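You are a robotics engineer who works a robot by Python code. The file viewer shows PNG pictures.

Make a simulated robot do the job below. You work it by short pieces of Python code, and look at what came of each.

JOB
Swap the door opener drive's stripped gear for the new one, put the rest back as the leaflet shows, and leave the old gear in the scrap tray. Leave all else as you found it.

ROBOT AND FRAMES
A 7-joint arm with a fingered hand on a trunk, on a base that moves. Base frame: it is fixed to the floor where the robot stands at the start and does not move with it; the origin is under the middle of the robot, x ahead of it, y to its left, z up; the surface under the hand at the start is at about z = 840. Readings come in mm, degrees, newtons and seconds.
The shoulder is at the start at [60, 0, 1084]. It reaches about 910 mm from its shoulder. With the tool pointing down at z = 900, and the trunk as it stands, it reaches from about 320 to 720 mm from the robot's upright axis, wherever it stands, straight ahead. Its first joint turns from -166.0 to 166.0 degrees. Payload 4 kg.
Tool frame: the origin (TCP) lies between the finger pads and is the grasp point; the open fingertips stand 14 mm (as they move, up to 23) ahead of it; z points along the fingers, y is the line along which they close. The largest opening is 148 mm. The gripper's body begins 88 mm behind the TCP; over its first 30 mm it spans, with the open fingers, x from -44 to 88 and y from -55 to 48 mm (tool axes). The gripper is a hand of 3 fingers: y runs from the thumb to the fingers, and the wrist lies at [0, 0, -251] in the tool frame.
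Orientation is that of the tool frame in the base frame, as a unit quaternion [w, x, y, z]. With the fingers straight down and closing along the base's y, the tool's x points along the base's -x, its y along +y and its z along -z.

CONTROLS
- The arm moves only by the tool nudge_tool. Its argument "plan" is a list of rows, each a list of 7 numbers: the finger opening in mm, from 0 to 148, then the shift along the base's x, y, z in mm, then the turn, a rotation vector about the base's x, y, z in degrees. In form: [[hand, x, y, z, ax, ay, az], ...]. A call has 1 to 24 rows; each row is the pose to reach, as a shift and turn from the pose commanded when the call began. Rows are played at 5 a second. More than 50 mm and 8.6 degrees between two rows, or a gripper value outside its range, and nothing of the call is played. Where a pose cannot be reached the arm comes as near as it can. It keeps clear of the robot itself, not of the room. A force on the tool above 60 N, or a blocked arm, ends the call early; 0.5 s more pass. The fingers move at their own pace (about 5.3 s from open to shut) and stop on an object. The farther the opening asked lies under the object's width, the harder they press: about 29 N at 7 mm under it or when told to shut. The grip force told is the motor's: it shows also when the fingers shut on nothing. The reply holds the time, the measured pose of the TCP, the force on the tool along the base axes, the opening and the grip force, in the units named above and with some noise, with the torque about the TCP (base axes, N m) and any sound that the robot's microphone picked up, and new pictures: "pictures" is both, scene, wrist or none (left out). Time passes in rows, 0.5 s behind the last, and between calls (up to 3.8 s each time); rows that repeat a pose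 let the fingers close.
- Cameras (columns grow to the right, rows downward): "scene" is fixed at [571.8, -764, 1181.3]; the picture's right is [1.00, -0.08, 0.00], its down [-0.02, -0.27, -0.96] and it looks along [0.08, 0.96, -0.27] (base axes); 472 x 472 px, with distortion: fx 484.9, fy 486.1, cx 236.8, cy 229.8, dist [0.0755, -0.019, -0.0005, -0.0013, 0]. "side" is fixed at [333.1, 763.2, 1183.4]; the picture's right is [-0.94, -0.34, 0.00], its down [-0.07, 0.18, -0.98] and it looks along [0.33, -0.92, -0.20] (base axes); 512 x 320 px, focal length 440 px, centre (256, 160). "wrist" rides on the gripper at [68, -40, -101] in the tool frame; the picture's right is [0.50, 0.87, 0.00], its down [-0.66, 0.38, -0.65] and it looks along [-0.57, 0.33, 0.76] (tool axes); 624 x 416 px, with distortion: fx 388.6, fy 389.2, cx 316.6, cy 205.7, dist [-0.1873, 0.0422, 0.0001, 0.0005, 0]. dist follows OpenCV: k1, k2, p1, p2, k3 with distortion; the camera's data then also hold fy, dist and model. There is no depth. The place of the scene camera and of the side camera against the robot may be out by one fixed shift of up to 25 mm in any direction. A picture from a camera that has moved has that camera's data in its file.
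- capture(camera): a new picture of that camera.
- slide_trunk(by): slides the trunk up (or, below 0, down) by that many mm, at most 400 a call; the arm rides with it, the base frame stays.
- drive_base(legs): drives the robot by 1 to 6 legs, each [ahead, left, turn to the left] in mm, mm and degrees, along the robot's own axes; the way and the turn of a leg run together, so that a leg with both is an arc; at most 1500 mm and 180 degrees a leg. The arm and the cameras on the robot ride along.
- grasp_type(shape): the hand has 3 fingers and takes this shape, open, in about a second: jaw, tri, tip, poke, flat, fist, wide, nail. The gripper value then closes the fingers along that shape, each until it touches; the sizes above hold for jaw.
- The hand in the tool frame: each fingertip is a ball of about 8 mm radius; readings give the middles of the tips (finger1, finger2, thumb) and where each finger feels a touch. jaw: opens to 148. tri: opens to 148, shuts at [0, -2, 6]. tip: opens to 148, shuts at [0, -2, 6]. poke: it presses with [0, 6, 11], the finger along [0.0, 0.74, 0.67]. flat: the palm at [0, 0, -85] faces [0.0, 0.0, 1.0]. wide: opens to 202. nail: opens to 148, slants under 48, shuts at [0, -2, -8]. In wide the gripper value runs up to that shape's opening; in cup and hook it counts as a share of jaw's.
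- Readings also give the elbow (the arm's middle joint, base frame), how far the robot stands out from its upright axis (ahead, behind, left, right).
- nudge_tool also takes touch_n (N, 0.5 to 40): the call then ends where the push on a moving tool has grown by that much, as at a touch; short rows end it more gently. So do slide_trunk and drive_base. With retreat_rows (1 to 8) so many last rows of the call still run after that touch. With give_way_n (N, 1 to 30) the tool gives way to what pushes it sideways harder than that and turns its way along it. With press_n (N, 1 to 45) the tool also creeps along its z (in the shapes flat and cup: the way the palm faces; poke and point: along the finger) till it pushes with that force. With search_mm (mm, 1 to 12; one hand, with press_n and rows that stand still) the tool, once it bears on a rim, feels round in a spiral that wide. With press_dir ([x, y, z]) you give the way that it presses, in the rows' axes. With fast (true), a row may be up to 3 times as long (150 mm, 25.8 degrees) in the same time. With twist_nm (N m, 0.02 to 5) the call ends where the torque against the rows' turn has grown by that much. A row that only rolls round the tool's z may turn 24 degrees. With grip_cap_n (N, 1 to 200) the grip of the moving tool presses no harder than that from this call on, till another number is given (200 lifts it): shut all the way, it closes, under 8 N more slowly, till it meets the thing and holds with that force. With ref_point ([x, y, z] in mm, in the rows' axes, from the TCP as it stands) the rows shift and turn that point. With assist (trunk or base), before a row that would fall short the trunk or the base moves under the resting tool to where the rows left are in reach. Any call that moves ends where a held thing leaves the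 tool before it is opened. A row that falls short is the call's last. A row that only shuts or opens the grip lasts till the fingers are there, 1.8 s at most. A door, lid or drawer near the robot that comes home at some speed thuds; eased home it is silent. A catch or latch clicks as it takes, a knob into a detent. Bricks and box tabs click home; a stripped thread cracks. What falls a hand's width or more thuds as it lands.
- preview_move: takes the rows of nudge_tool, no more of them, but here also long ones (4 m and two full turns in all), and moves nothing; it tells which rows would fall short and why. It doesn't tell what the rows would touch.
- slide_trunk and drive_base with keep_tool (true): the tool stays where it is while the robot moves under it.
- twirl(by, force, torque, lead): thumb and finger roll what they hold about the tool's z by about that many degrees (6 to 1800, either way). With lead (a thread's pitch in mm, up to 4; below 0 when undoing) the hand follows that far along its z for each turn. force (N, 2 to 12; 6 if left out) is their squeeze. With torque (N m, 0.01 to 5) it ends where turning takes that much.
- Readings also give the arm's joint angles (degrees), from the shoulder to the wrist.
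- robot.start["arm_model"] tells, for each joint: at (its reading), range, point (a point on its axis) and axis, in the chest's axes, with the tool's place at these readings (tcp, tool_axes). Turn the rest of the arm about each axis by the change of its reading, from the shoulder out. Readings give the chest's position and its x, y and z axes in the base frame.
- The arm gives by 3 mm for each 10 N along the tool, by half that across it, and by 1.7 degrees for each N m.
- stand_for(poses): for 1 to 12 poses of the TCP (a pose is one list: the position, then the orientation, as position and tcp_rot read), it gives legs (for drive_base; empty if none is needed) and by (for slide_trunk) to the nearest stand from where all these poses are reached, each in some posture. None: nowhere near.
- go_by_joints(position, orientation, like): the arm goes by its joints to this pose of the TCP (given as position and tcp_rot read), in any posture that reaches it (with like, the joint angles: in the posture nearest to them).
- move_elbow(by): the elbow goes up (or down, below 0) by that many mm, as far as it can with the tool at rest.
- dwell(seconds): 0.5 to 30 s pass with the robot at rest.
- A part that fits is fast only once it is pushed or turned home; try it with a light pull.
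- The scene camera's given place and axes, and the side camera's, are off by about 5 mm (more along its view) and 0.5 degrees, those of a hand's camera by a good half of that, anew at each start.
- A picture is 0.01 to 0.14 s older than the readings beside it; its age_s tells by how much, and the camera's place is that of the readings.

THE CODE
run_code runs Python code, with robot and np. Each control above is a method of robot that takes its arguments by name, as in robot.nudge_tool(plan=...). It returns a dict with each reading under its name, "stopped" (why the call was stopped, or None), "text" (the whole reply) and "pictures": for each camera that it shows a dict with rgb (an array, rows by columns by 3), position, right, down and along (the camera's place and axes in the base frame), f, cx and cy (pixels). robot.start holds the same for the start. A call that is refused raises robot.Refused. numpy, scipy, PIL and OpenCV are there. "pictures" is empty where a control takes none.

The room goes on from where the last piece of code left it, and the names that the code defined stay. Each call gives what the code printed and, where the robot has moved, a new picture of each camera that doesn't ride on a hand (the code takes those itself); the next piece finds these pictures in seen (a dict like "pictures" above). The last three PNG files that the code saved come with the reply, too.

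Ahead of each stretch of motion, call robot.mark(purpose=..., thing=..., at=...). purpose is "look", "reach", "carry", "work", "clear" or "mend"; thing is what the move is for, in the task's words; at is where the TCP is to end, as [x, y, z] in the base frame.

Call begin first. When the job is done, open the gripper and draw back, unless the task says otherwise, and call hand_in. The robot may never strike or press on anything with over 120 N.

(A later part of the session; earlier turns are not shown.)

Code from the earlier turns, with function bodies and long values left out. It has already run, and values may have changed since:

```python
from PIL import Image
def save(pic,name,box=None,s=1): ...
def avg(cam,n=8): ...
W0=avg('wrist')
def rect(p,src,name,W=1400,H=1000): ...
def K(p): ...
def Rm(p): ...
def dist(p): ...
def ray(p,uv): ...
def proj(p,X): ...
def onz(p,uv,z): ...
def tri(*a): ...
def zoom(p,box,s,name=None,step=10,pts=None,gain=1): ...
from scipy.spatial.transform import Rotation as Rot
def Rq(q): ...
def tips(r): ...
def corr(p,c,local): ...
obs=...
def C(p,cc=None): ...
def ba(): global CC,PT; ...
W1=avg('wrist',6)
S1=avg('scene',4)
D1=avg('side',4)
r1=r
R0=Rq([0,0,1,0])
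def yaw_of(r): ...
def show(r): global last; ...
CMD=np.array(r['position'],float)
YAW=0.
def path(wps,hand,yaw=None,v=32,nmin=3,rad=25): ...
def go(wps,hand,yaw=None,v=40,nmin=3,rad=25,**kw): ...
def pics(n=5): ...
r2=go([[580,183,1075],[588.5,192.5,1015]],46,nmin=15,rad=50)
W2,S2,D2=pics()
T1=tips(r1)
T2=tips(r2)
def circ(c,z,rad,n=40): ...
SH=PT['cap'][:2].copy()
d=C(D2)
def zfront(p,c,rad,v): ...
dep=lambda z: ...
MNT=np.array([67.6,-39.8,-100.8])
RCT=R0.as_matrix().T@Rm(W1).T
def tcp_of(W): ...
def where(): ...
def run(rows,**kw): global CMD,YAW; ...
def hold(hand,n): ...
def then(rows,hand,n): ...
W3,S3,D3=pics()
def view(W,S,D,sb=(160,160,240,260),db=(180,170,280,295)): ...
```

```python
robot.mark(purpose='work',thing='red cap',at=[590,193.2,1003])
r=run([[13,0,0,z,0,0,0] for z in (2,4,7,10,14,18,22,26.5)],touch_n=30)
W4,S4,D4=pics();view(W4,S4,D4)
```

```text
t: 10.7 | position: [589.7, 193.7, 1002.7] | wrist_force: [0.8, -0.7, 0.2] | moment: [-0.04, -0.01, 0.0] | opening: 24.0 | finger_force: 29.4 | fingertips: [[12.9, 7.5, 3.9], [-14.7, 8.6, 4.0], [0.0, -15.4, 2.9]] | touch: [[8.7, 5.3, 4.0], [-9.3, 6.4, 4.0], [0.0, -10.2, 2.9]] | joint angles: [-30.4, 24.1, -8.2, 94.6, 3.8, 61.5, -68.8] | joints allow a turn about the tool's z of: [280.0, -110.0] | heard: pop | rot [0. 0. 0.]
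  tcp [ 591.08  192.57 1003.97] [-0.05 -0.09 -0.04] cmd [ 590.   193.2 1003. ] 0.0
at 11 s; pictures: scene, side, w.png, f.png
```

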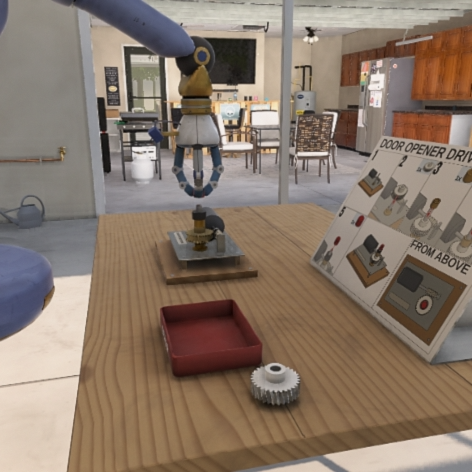

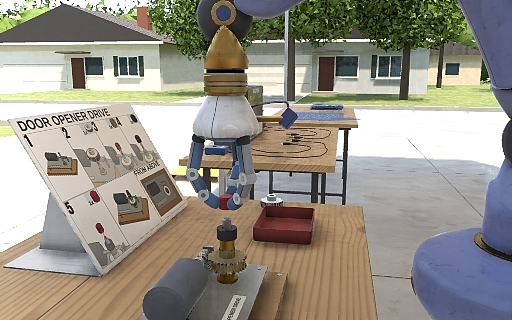

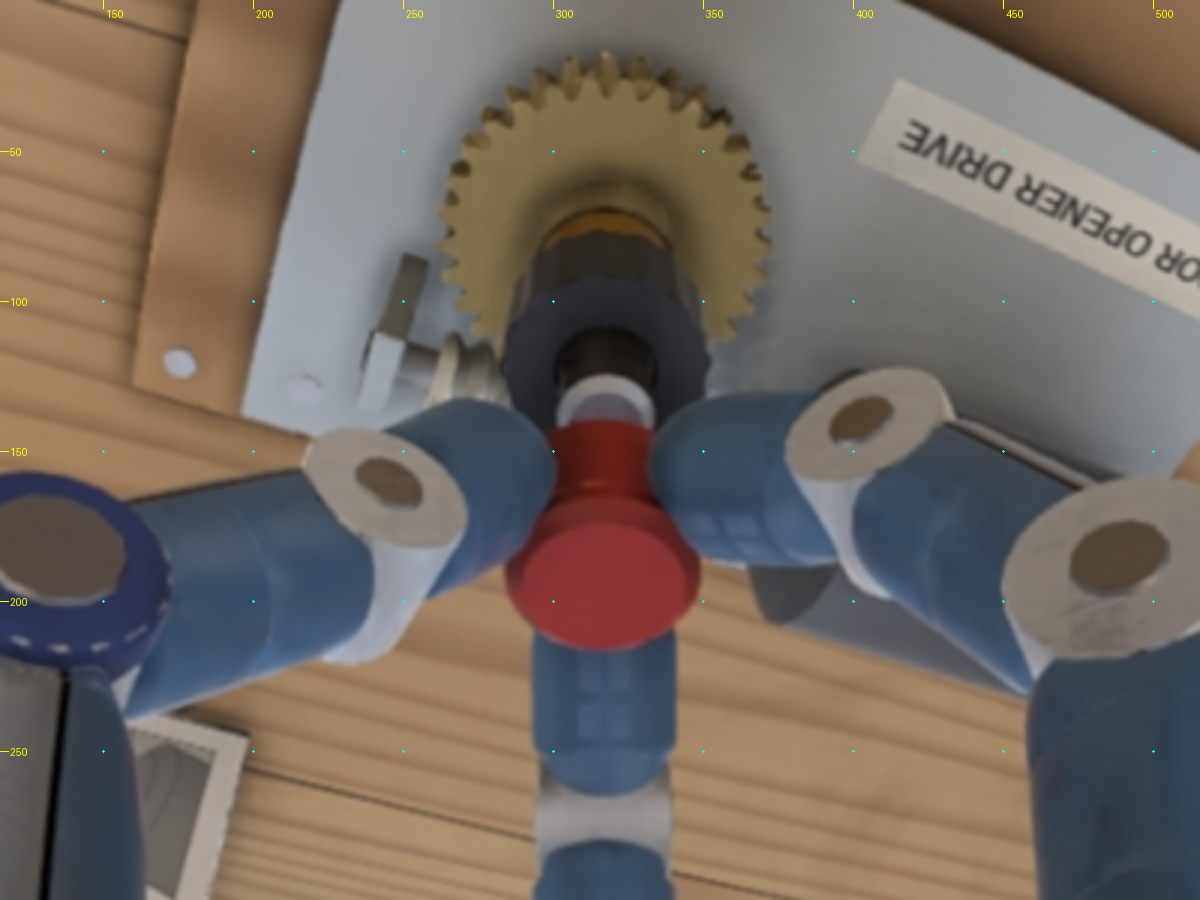

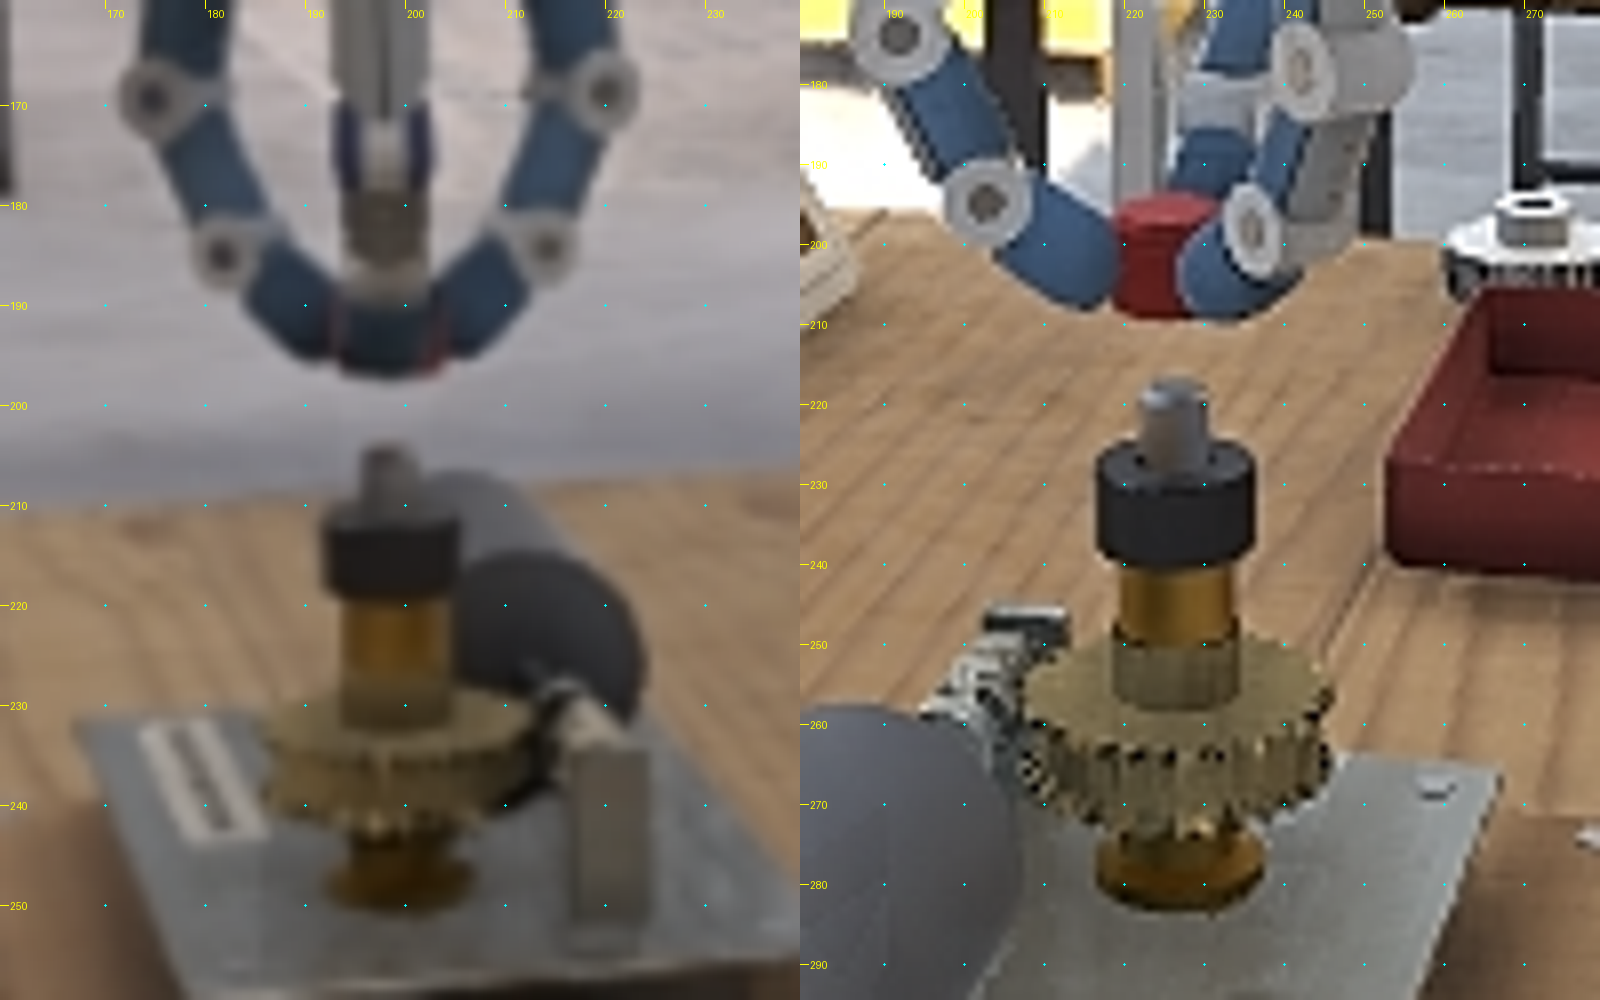

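```python
import re
def run(rows,**kw):
    global CMD,YAW
    r=robot.nudge_tool(plan=rows,**kw);show(r);p,a=where();p=(p+np.array(r['position']))/2
    if r['stopped'] or any(k in kw for k in('press_n','give_way_n')):
        print('  STOP:',r['stopped']);R=np.array(rows)
        if np.abs(R[:,1:3]).max()<1e-6 and not any(k in kw for k in('search_mm','give_way_n')): CMD=np.r_[CMD[:2],p[2]]
        else: CMD=p.copy()
        if np.abs(R[:,6]).max()>0: YAW=a[2]
    else: CMD=CMD+np.array(rows[-1][1:4]);YAW+=rows[-1][6]
    t=robot.preview_move(plan=[[rows[-1][0],0,0,0,0,0,0]])['text'];m=np.array(eval(t[t.index('[['):t.index(']]')+2]))
    print('  tcp',p,a,'cmd',CMD,round(YAW,1),'preview',(m-Rq(r['tcp_rot']).apply(np.array(r['fingertips']))).mean(0))
    return r
PCAP=[525,20];PCOL=[595,31];PSP=[665,42]
robot.mark(purpose='carry',thing='red cap',at=[*PCAP,857])
r=go([[535,45,1000],[*PCAP,900],[*PCAP,866]],13,rad=70)
r=run([[13,0,0,-z,0,0,0] for z in np.arange(1.5,16,1.5)],touch_n=2)
W5,S5,D5=pics();view(W5,S5,D5,(120,230,220,320),(250,180,360,280))
```

```text
t: 13.3 | position: [524.0, 19.7, 866.2] | wrist_force: [-0.1, -0.3, -0.1] | moment: [0.01, 0.01, -0.01] | opening: 23.9 | finger_force: 29.1 | fingertips: [[12.5, 7.2, 2.6], [-13.5, 6.9, 2.5], [-0.2, -15.0, 3.9]] | touch: [[9.0, 3.8, 2.7], [-10.1, 6.0, 3.9], [0.5, -10.7, 4.6]] | joint angles: [-13.9, 24.4, -12.4, 125.6, 9.9, 30.9, -95.9] | joints allow a turn about the tool's z of: [320.0, -140.0] | rot [0. 0. 0.]
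  tcp [524.31  19.8  866.27] [ 0.06 -0.01  0.  ] cmd [525.  20. 866.] 0.0 preview [523.93  19.97 865.67]
t: 15.7 | position: [524.0, 20.7, 855.3] | wrist_force: [0.2, 0.5, 0.4] | moment: [0.01, 0.03, -0.01] | opening: 24.2 | finger_force: 28.9 | fingertips: [[12.5, 7.2, 2.6], [-14.6, 8.1, 3.7], [-0.1, -14.8, 3.5]] | touch: [[9.7, 5.2, 2.6], [-10.6, 6.3, 3.6], [0.0, -9.9, 1.9]] | joint angles: [-13.3, 26.1, -11.6, 125.9, 10.5, 28.9, -96.4] | joints allow a turn about the tool's z of: [320.0, -140.0] | stopped in row 10: the force on the tool changed by as much as was asked; the commanded pose now lies on the row's line, as far along as the tool got | rot [0. 0. 0.]
  STOP: stopped in row 10: the force on the tool changed by as much as was asked; the commanded pose now lies on the row's line, as far along as the tool got
  tcp [524.32  20.56 855.  ] [-0.03 -0.01 -0.02] cmd [525.  20. 855.] 0.0 preview [523.6   19.83 853.93]
at 16 s; pictures: scene, side, w.png
```

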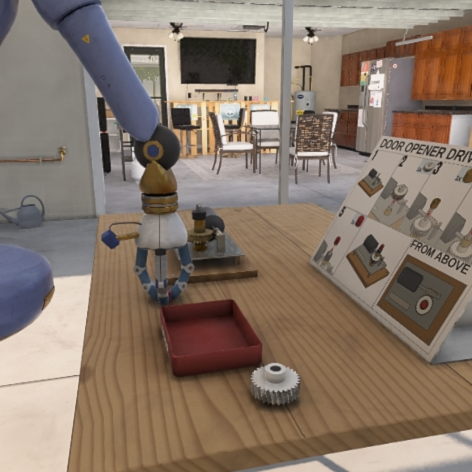

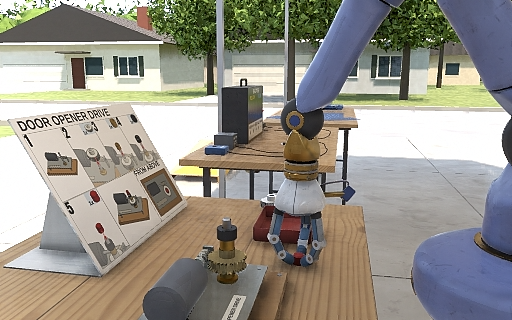

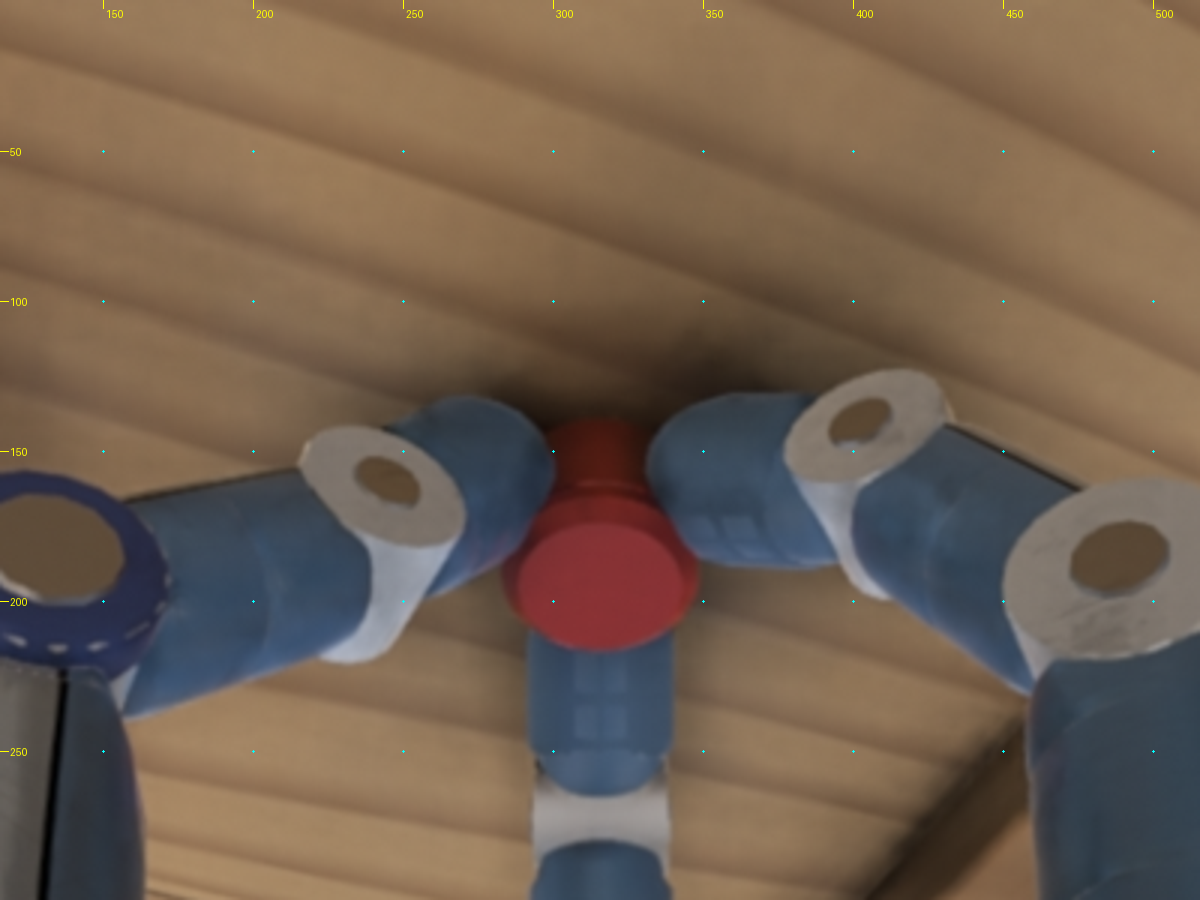

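```python
CMD[2]=854.4;ZCAP=854.4
SH=np.array([590,193.2])
robot.mark(purpose='clear',thing='red cap',at=[*PCAP,880])
r=run(hold(36,2))
robot.mark(purpose='reach',thing='black collar',at=[*SH,958.5])
r=go([[*PCAP,900],[545,80,1010],[*SH,1012],[*SH,958.5]],42,rad=32)
W6,S6,D6=pics();view(W6,S6,D6,(140,170,240,310),(180,170,330,295))
```

```text
t: 17.4 | position: [524.0, 20.9, 854.8] | wrist_force: [0.5, 0.9, 2.1] | mean force: [-0.14, 0.06, 1.31] | moment: [-0.01, 0.02, 0.01] | opening: 35.0 | finger_force: 0.2 | fingertips: [[20.9, 11.9, 5.0], [-21.3, 12.0, 5.3], [-0.3, -23.9, 5.0]] | touch: [[18.9, 11.8, 13.8], [-18.9, 12.0, 13.8], [0.6, -24.9, 14.1]] | joint angles: [-13.4, 26.0, -11.6, 125.9, 10.5, 29.0, -96.3] | joints allow a turn about the tool's z of: [320.0, -140.0] | rot [0. 0. 0.]
  tcp [524.62  20.86 854.4 ] [-0.04 -0.02 -0.01] cmd [525.   20.  854.4] 0.0 preview [523.77  20.   854.1 ]
t: 20.5 | position: [589.9, 192.8, 958.1] | wrist_force: [0.1, 0.6, -0.2] | moment: [-0.01, 0.01, 0.02] | opening: 40.6 | finger_force: 0.0 | fingertips: [[25.0, 15.7, 5.2], [-24.6, 14.9, 6.0], [0.3, -29.4, 5.8]] | joint angles: [-30.8, 27.5, -8.6, 98.2, 4.9, 54.7, -69.6] | joints allow a turn about the tool's z of: [280.0, -150.0] | rot [0. 0. 0.]
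  tcp [590.12 192.78 958.06] [-0.01 -0.02 -0.03] cmd [590.  193.2 958.5] 0.0 preview [589.23 192.93 957.67]
at 21 s; pictures: scene, side, w.png, f.png
```

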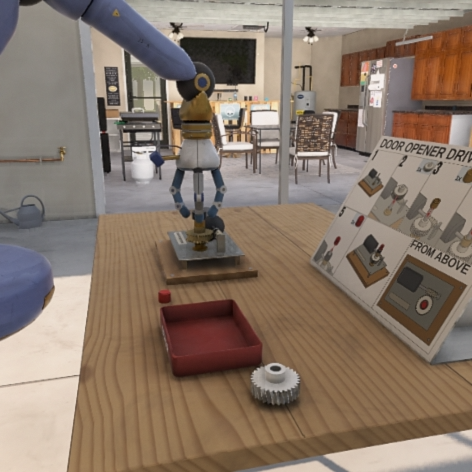

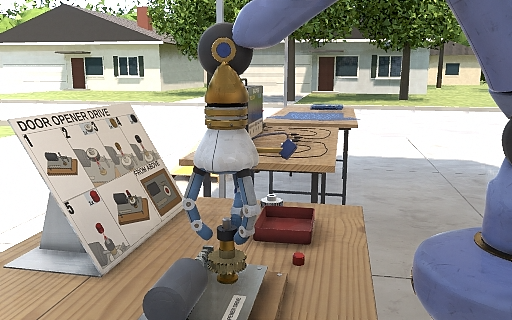

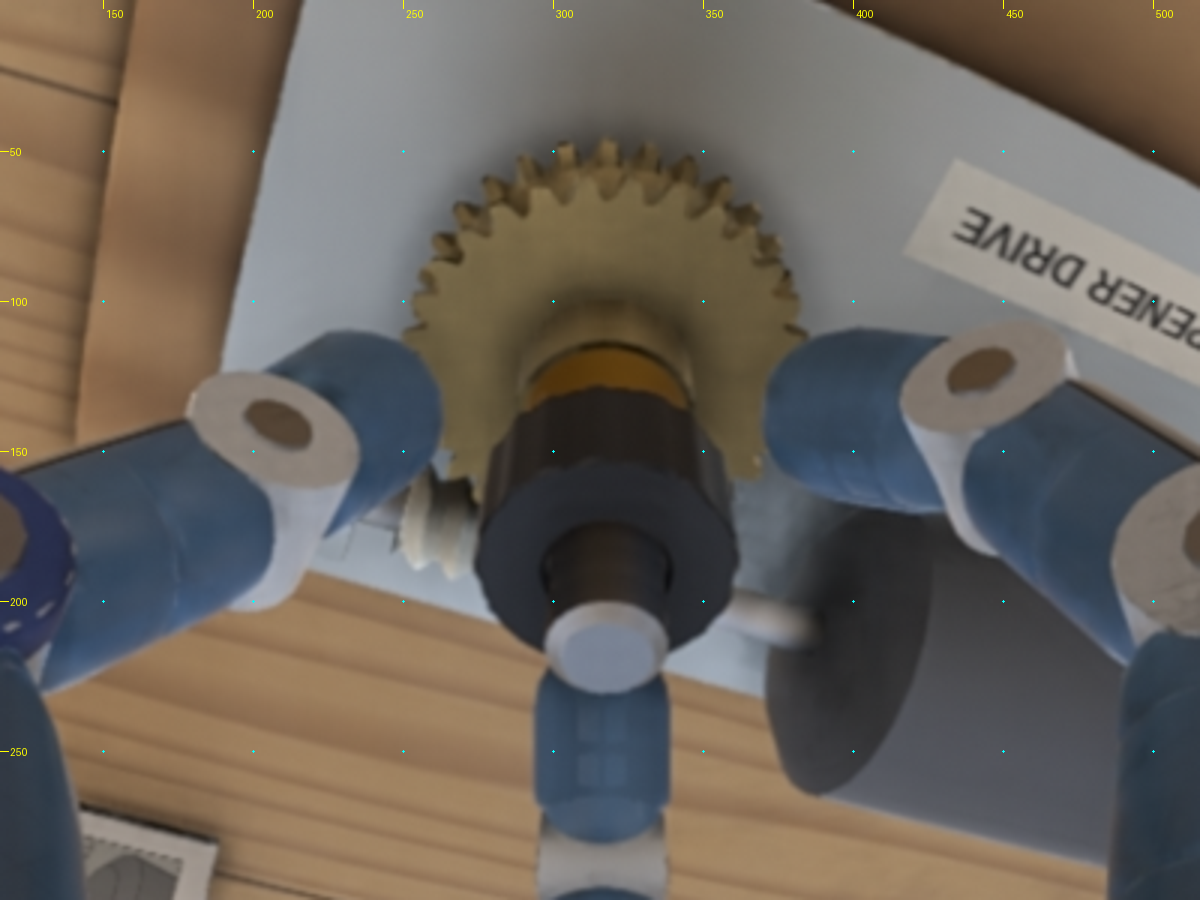

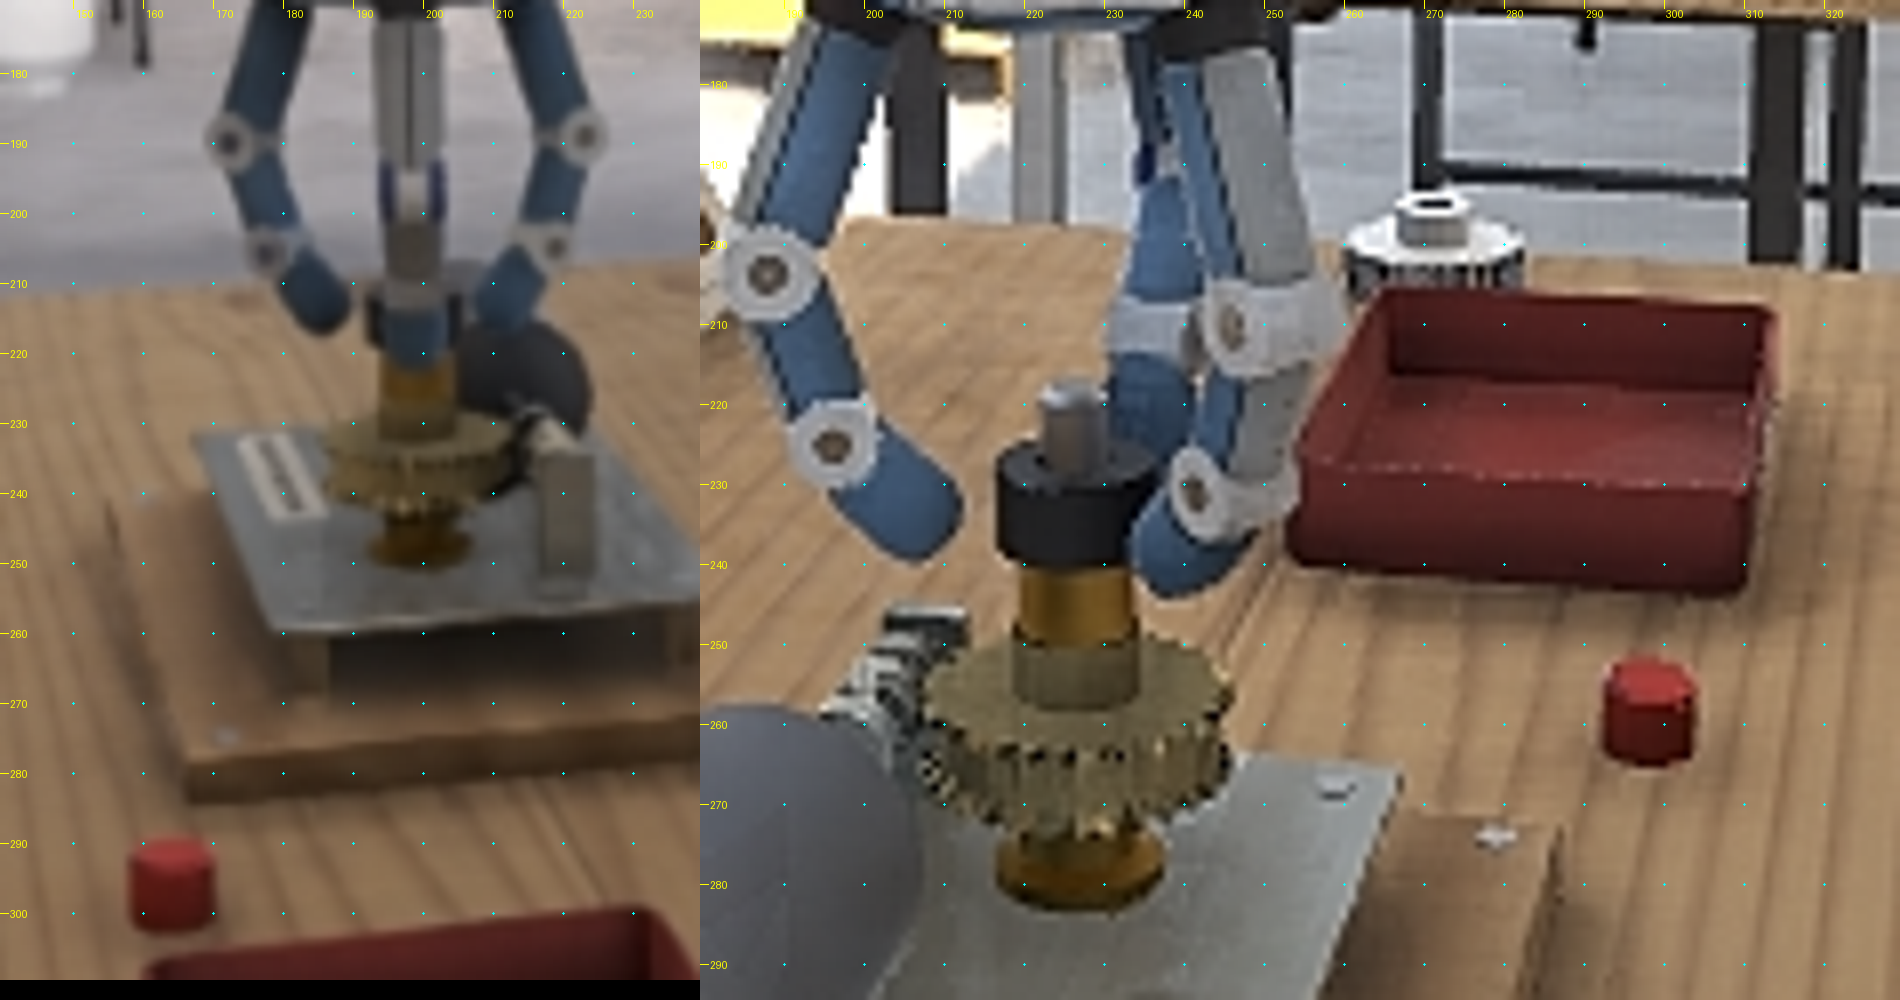

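```python
SH=np.array([589.8,193.6])
robot.mark(purpose='reach',thing='black collar',at=[*SH,959.5])
r=run([[20,-.2,.4,1,0,0,0]]*3)
W7=avg('wrist',4);W7['cam']='w'
robot.mark(purpose='work',thing='black collar',at=[*SH,1000])
r=run([[20,0,0,z,0,0,0] for z in (2,5,10,15,20,25,30,35,40.5)],touch_n=20)
W8,S8,D8=pics();view(W8,S8,D8);zoom(W7,(116,0,516,300),3,'w2.png',50)
```

```text
t: 21.6 | position: [589.6, 193.1, 959.4] | wrist_force: [1.0, 0.7, -1.0] | mean force: [0.04, -0.08, -0.04] | moment: [-0.04, -0.02, 0.02] | opening: 27.5 | finger_force: 22.3 | fingertips: [[16.8, 9.9, 4.7], [-17.0, 10.2, 5.3], [0.7, -19.9, 4.7]] | touch: [[13.4, 7.0, 4.4], [-12.4, 8.4, 4.6], [0.3, -14.6, 5.4]] | joint angles: [-30.8, 27.5, -8.6, 98.1, 4.8, 54.8, -69.6] | joints allow a turn about the tool's z of: [280.0, -150.0] | rot [0. 0. 0.]
  tcp [589.44 193.69 959.3 ] [0.02 0.   0.03] cmd [589.8 193.6 959.5] 0.0 preview [589.17 193.6  958.9 ]
t: 23.8 | position: [589.4, 194.0, 999.8] | wrist_force: [0.4, 0.3, -0.3] | moment: [0.01, 0.02, -0.01] | opening: 27.6 | finger_force: 29.1 | fingertips: [[17.1, 9.5, 4.6], [-15.8, 10.1, 4.3], [0.9, -18.3, 3.9]] | touch: [[13.1, 6.9, 4.8], [-11.6, 7.5, 4.8], [0.2, -14.6, 5.3]] | joint angles: [-30.9, 24.3, -8.5, 95.3, 4.0, 60.7, -68.9] | joints allow a turn about the tool's z of: [280.0, -150.0] | rot [ 0.   -0.11  0.  ]
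  tcp [589.55 193.7  999.44] [-0.05 -0.09  0.08] cmd [ 589.8  193.6 1000. ] 0.0 preview [589.72 193.57 998.6 ]
at 24 s; pictures: scene, side, w.png, f.png, w2.png
```

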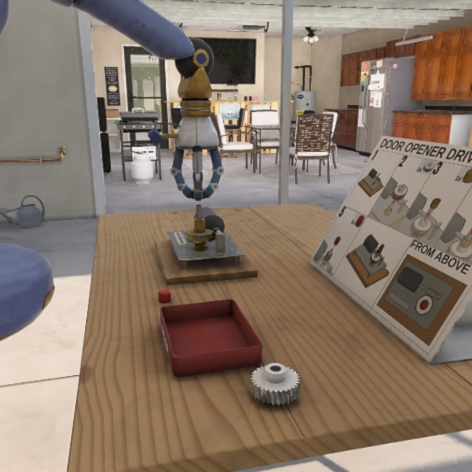

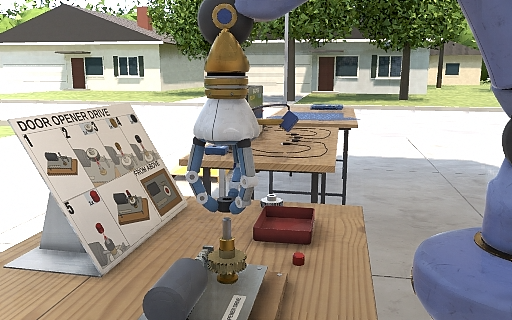

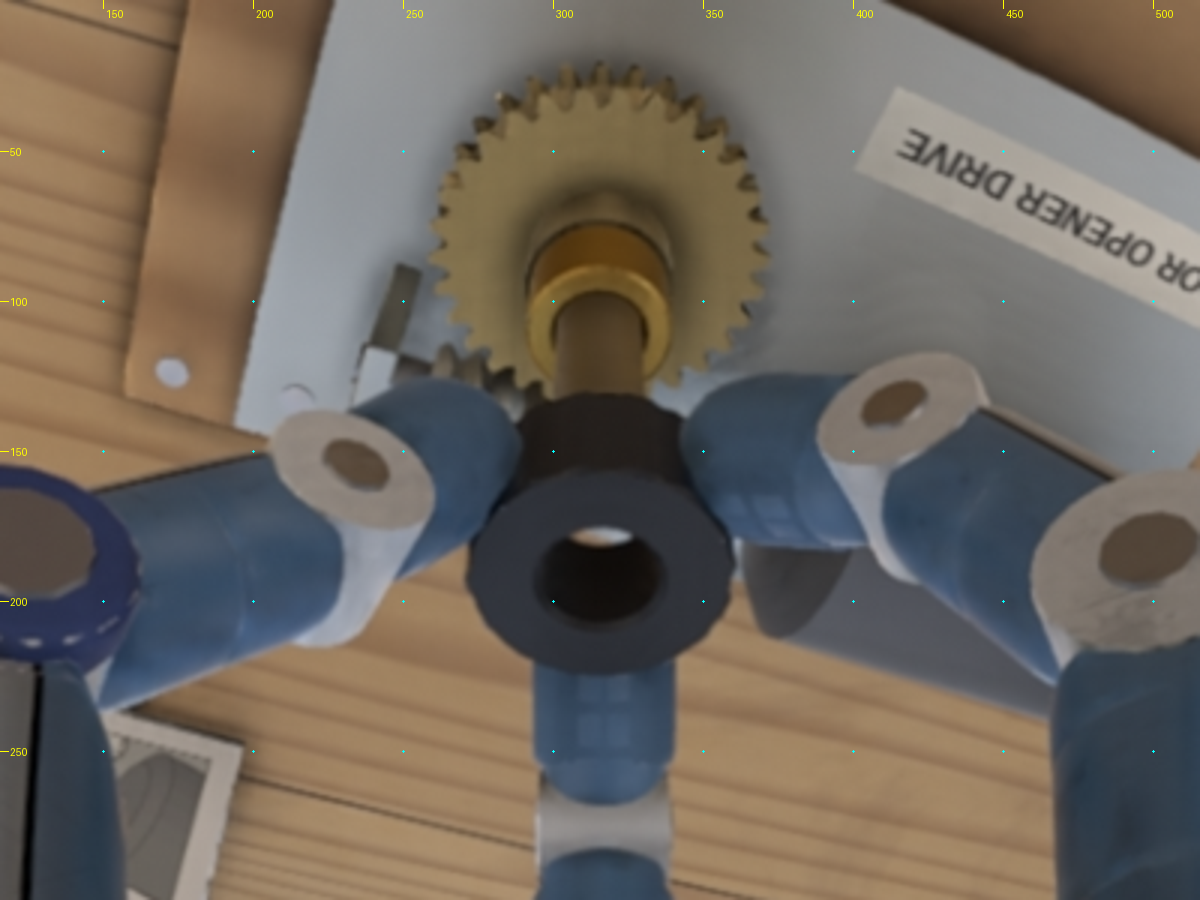

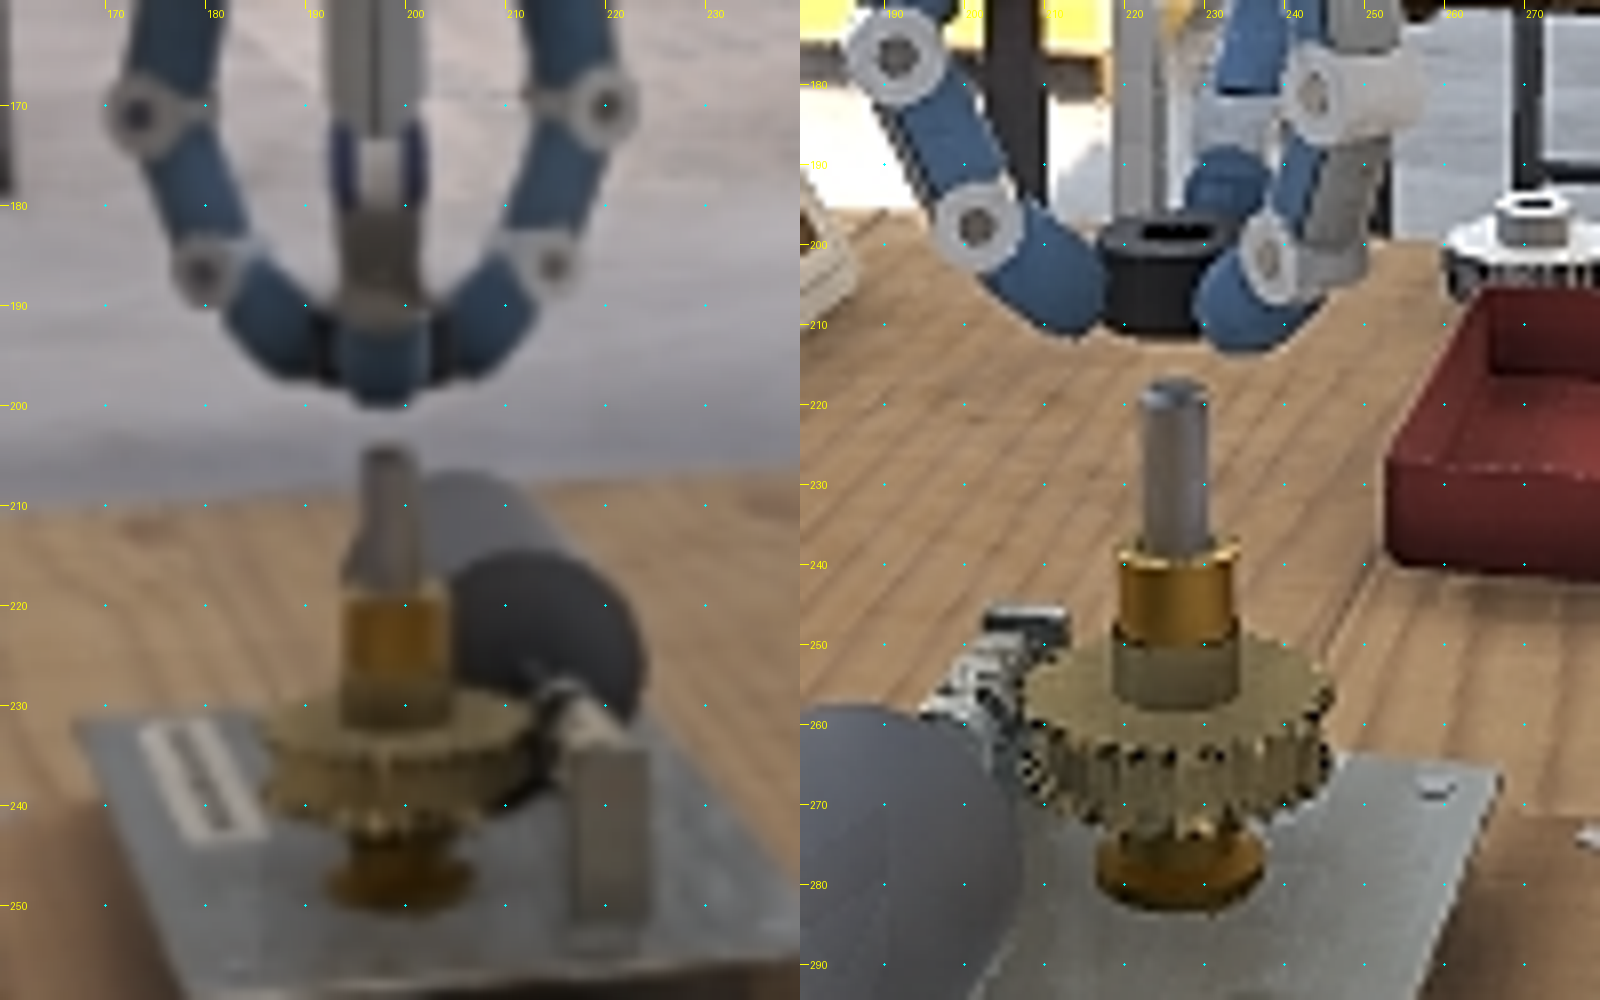

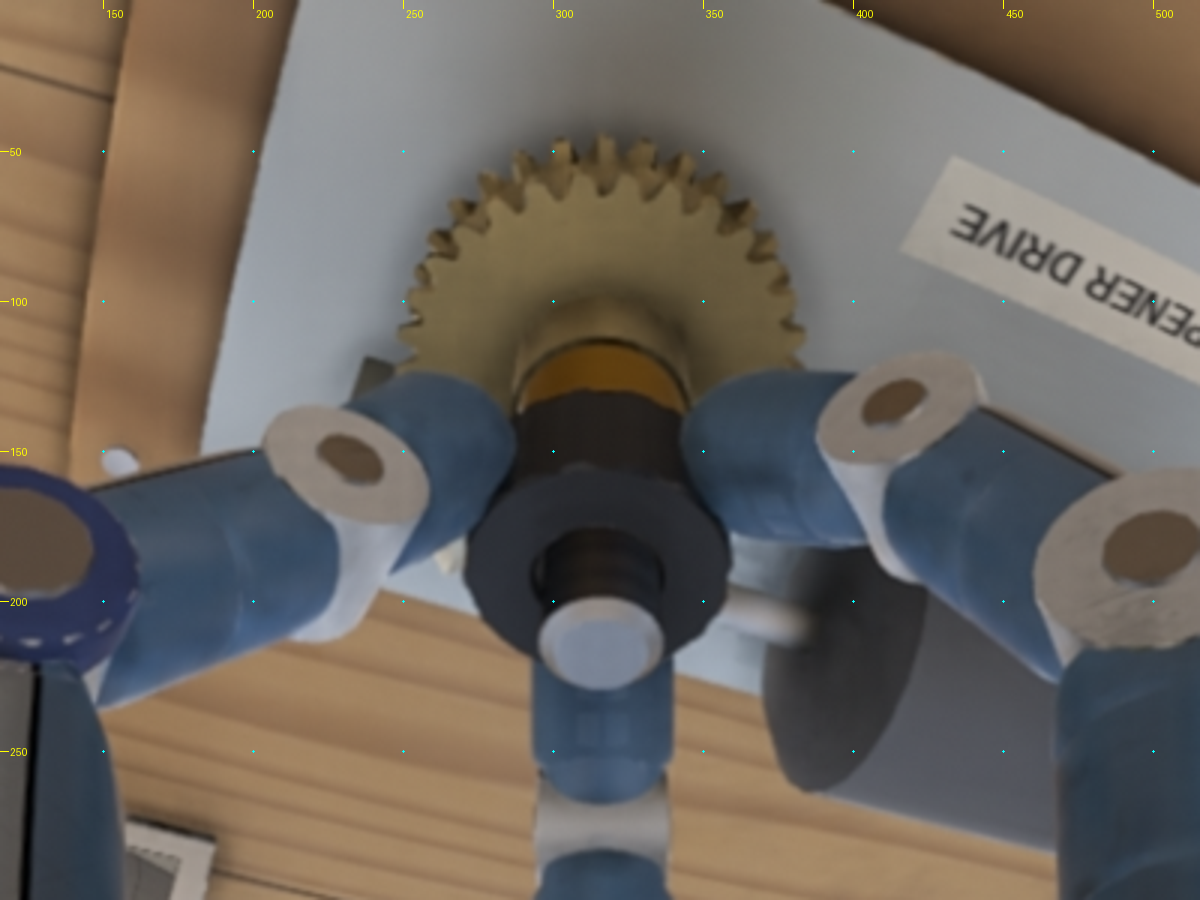

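```python
robot.mark(purpose='carry',thing='black collar',at=[*PCOL,855])
r=go([[594,55,1000],[*PCOL,900],[*PCOL,861]],20,rad=70)
r=run([[20,0,0,-z,0,0,0] for z in np.arange(1.5,11,1.5)],touch_n=2)
assert r['stopped']
ZCOL=CMD[2]
robot.mark(purpose='clear',thing='black collar',at=[*PCOL,880])
r=run([[41,0,0,.5,0,0,0]]*3)
robot.mark(purpose='reach',thing='brass spacer',at=[*SH,943.5])
r=go([[*PCOL,900],[593,85,1010],[*SH,1012],[*SH,943.5]],38,rad=32)
W9,S9,D9=pics();view(W9,S9,D9,(140,170,240,310),(180,170,330,295))
```

```text
t: 26.3 | position: [594.5, 31.2, 860.8] | wrist_force: [0.0, -0.2, 0.4] | moment: [0.0, -0.01, 0.01] | opening: 27.6 | finger_force: 29.0 | fingertips: [[15.7, 9.9, 5.0], [-16.3, 10.2, 5.1], [0.9, -18.3, 3.9]] | touch: [[11.8, 6.7, 5.2], [-13.1, 8.1, 5.6], [0.4, -14.3, 5.8]] | joint angles: [-12.5, 33.0, -10.4, 110.5, 9.3, 37.4, -93.6] | joints allow a turn about the tool's z of: [310.0, -140.0] | rot [0. 0. 0.]
  tcp [594.96  31.   861.25] [ 0.01 -0.09 -0.09] cmd [595.  31. 861.] 0.0 preview [594.43  30.73 860.  ]
t: 28.0 | position: [594.6, 31.5, 852.7] | wrist_force: [-0.6, 1.1, 0.5] | moment: [-0.01, -0.03, 0.0] | opening: 27.6 | finger_force: 28.6 | fingertips: [[15.7, 9.9, 5.0], [-16.3, 10.2, 5.1], [0.9, -18.3, 3.9]] | touch: [[11.7, 6.3, 5.3], [-13.2, 8.2, 5.0], [0.1, -13.2, 3.3]] | joint angles: [-12.2, 33.9, -10.0, 110.6, 9.5, 36.3, -93.8] | joints allow a turn about the tool's z of: [310.0, -140.0] | stopped in row 6: the force on the tool changed by as much as was asked; the commanded pose now lies on the row's line, as far along as the tool got | rot [0. 0. 0.]
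  STOP: stopped in row 6: the force on the tool changed by as much as was asked; the commanded pose now lies on the row's line, as far along as the tool got
  tcp [594.82  31.39 853.29] [ 0.03 -0.06 -0.05] cmd [595.    31.   853.29] 0.0 preview [594.43  30.73 854.  ]
t: 29.9 | position: [594.3, 31.2, 855.4] | wrist_force: [-0.3, 0.1, 3.2] | mean force: [-0.14, -0.15, 2.47] | moment: [0.04, -0.06, 0.0] | opening: 42.7 | finger_force: 0.0 | fingertips: [[26.3, 15.1, 5.4], [-26.2, 15.1, 6.4], [0.3, -27.9, 5.3]] | touch: [[24.1, 14.3, 14.9], [-25.7, 13.3, 14.8], -] | joint angles: [-12.2, 33.7, -10.0, 110.6, 9.4, 36.5, -93.8] | joints allow a turn about the tool's z of: [310.0, -140.0] | rot [ 0.11 -0.11  0.  ]
  tcp [594.27  31.21 854.92] [ 0.05 -0.18  0.11] cmd [595.    31.   853.79] 0.0 preview [594.12  30.89 853.7 ]
t: 32.9 | position: [589.9, 193.7, 943.0] | wrist_force: [0.0, 0.4, 0.3] | moment: [0.01, 0.02, -0.02] | opening: 37.3 | finger_force: 0.1 | fingertips: [[23.0, 13.5, 6.1], [-24.5, 13.7, 6.0], [-0.7, -27.5, 6.1]] | joint angles: [-30.0, 28.6, -7.5, 99.1, 4.6, 52.6, -69.4] | joints allow a turn about the tool's z of: [280.0, -150.0] | rot [0.   0.11 0.  ]
  tcp [590.22 193.85 942.95] [0.02 0.01 0.05] cmd [589.8 193.6 943.5] 0.0 preview [588.61 194.43 944.07]
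at 33 s; pictures: scene, side, w.png, f.png
```

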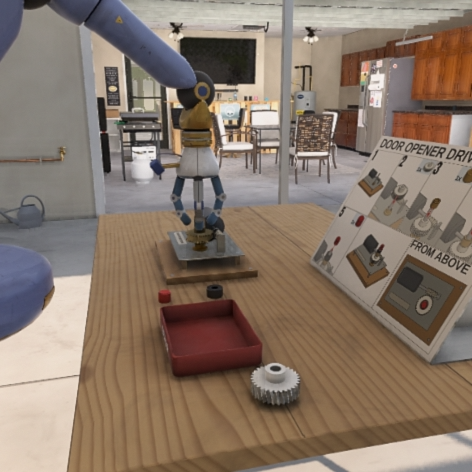

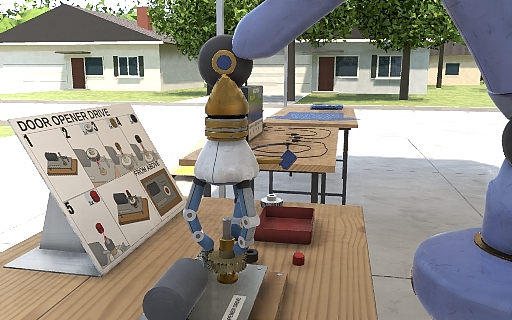

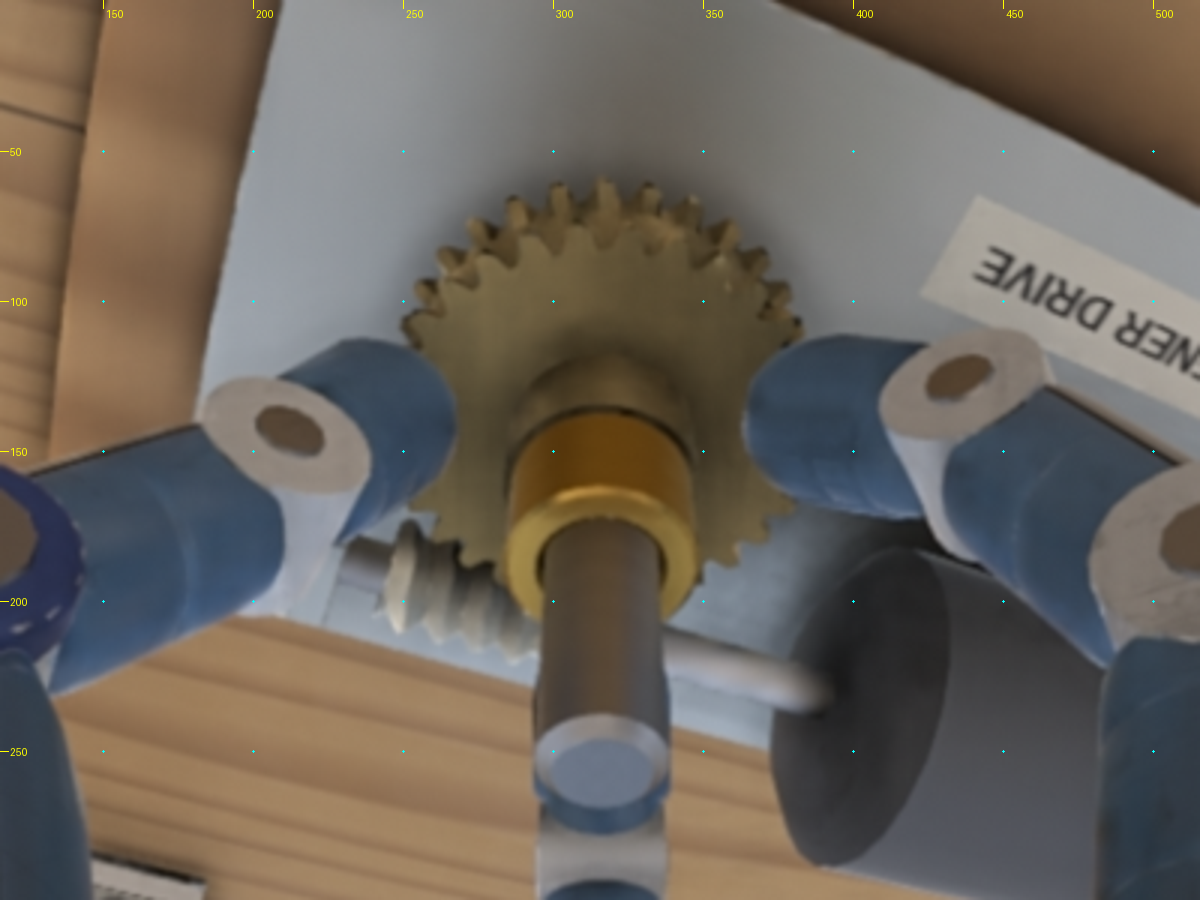

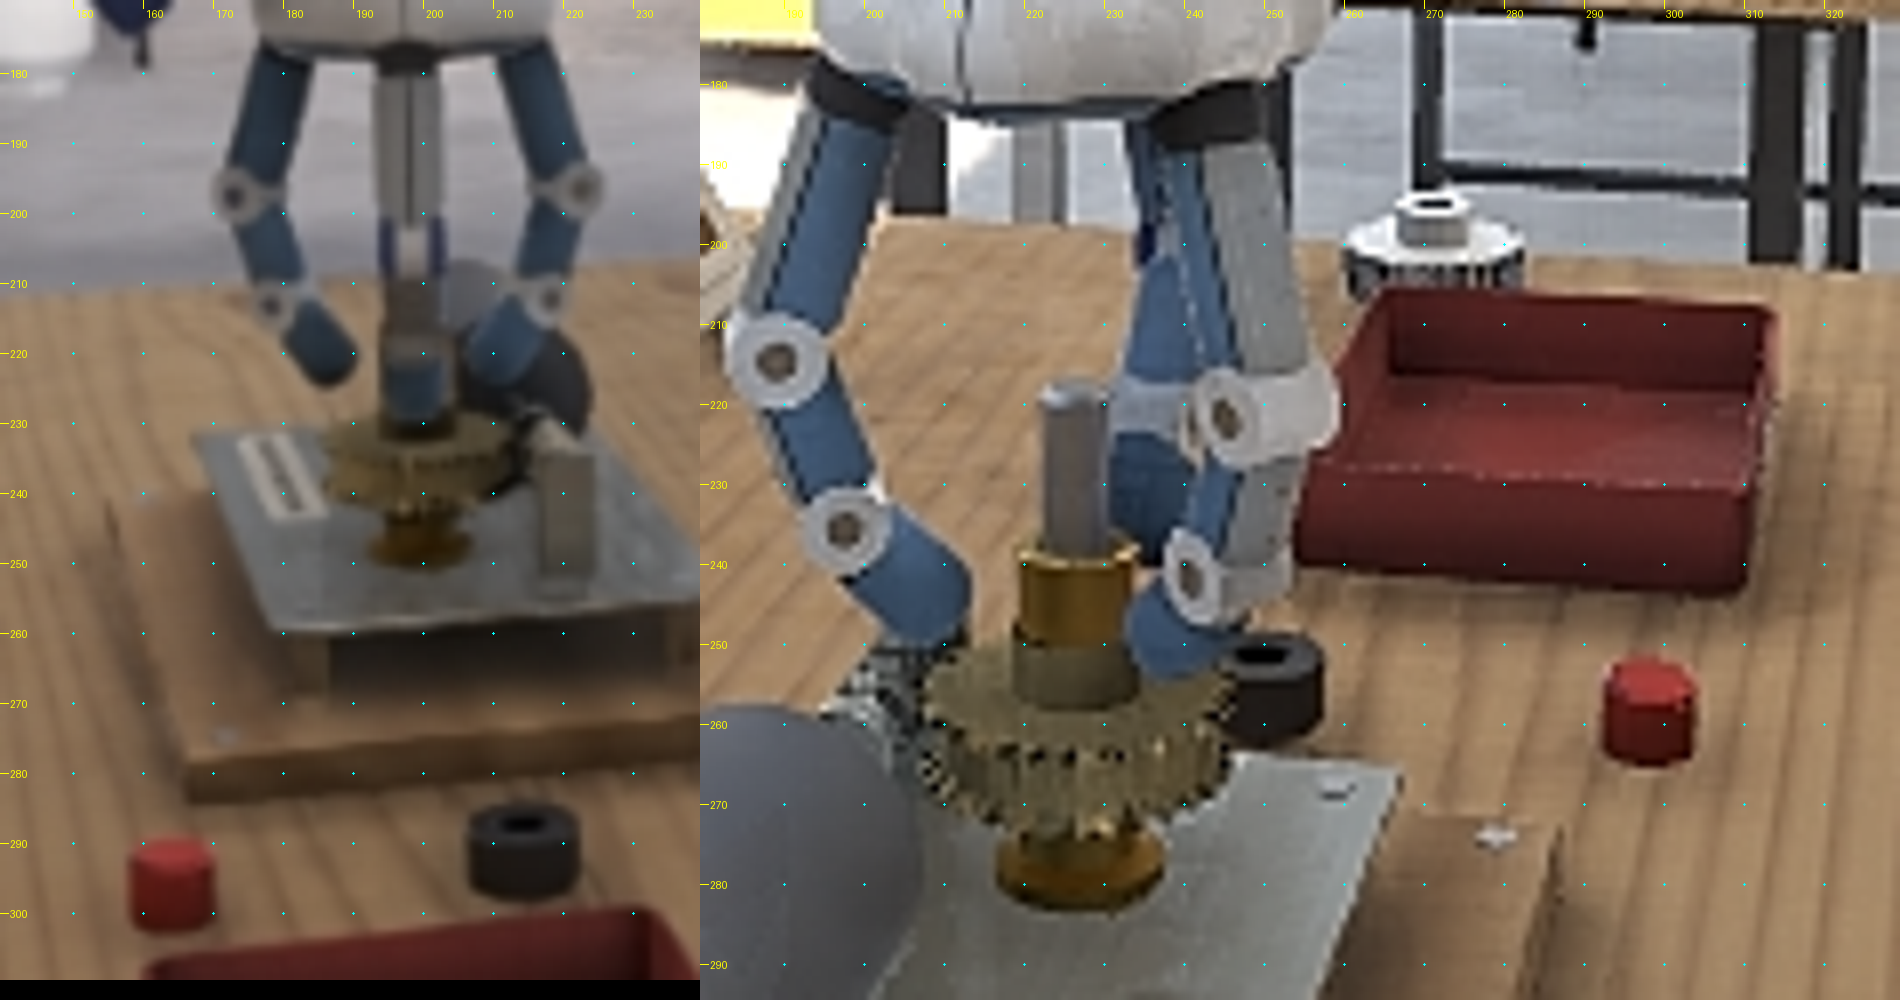

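```python
r=run(hold(12,3))
W10=avg('wrist',4);W10['cam']='w'
robot.mark(purpose='work',thing='brass spacer',at=[*SH,1000])
r=run([[12,0,0,z,0,0,0] for z in (2,6,11,16,21,26,31,36,41,46,51,56.5)],touch_n=20)
W11,S11,D11=pics();view(W11,S11,D11)
```

```text
t: 34.1 | position: [589.9, 193.5, 943.3] | wrist_force: [0.4, 0.0, 0.7] | mean force: [0.18, 0.09, -0.13] | moment: [-0.02, -0.02, -0.04] | opening: 19.5 | finger_force: 29.4 | fingertips: [[13.4, 8.6, 5.7], [-13.4, 8.0, 5.5], [-0.1, -14.8, 3.5]] | touch: [[9.0, 4.7, 5.0], [-8.9, 5.8, 4.7], [0.5, -9.7, 4.3]] | joint angles: [-30.0, 28.6, -7.6, 99.2, 4.5, 52.6, -69.4] | joints allow a turn about the tool's z of: [280.0, -150.0] | rot [0. 0. 0.]
  tcp [590.22 193.62 943.24] [ 0.04 -0.05  0.05] cmd [589.8 193.6 943.5] 0.0 preview [588.97 193.73 944.23]
t: 36.9 | position: [589.5, 193.0, 999.6] | wrist_force: [0.4, 0.7, 0.2] | moment: [0.0, -0.02, -0.04] | opening: 19.4 | finger_force: 29.0 | fingertips: [[13.4, 8.6, 5.7], [-14.0, 7.4, 5.5], [-0.1, -14.8, 3.5]] | touch: [[9.1, 5.1, 4.9], [-9.7, 5.5, 4.0], [0.4, -10.1, 4.4]] | joint angles: [-30.0, 24.3, -7.4, 95.0, 3.5, 61.0, -68.5] | joints allow a turn about the tool's z of: [280.0, -150.0] | rot [ 0.   -0.11  0.  ]
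  tcp [ 589.97  193.72 1000.19] [-0.04 -0.08  0.01] cmd [ 589.8  193.6 1000. ] 0.0 preview [ 589.09  193.93 1000.23]
at 37 s; pictures: scene, side, w.png, f.png
```

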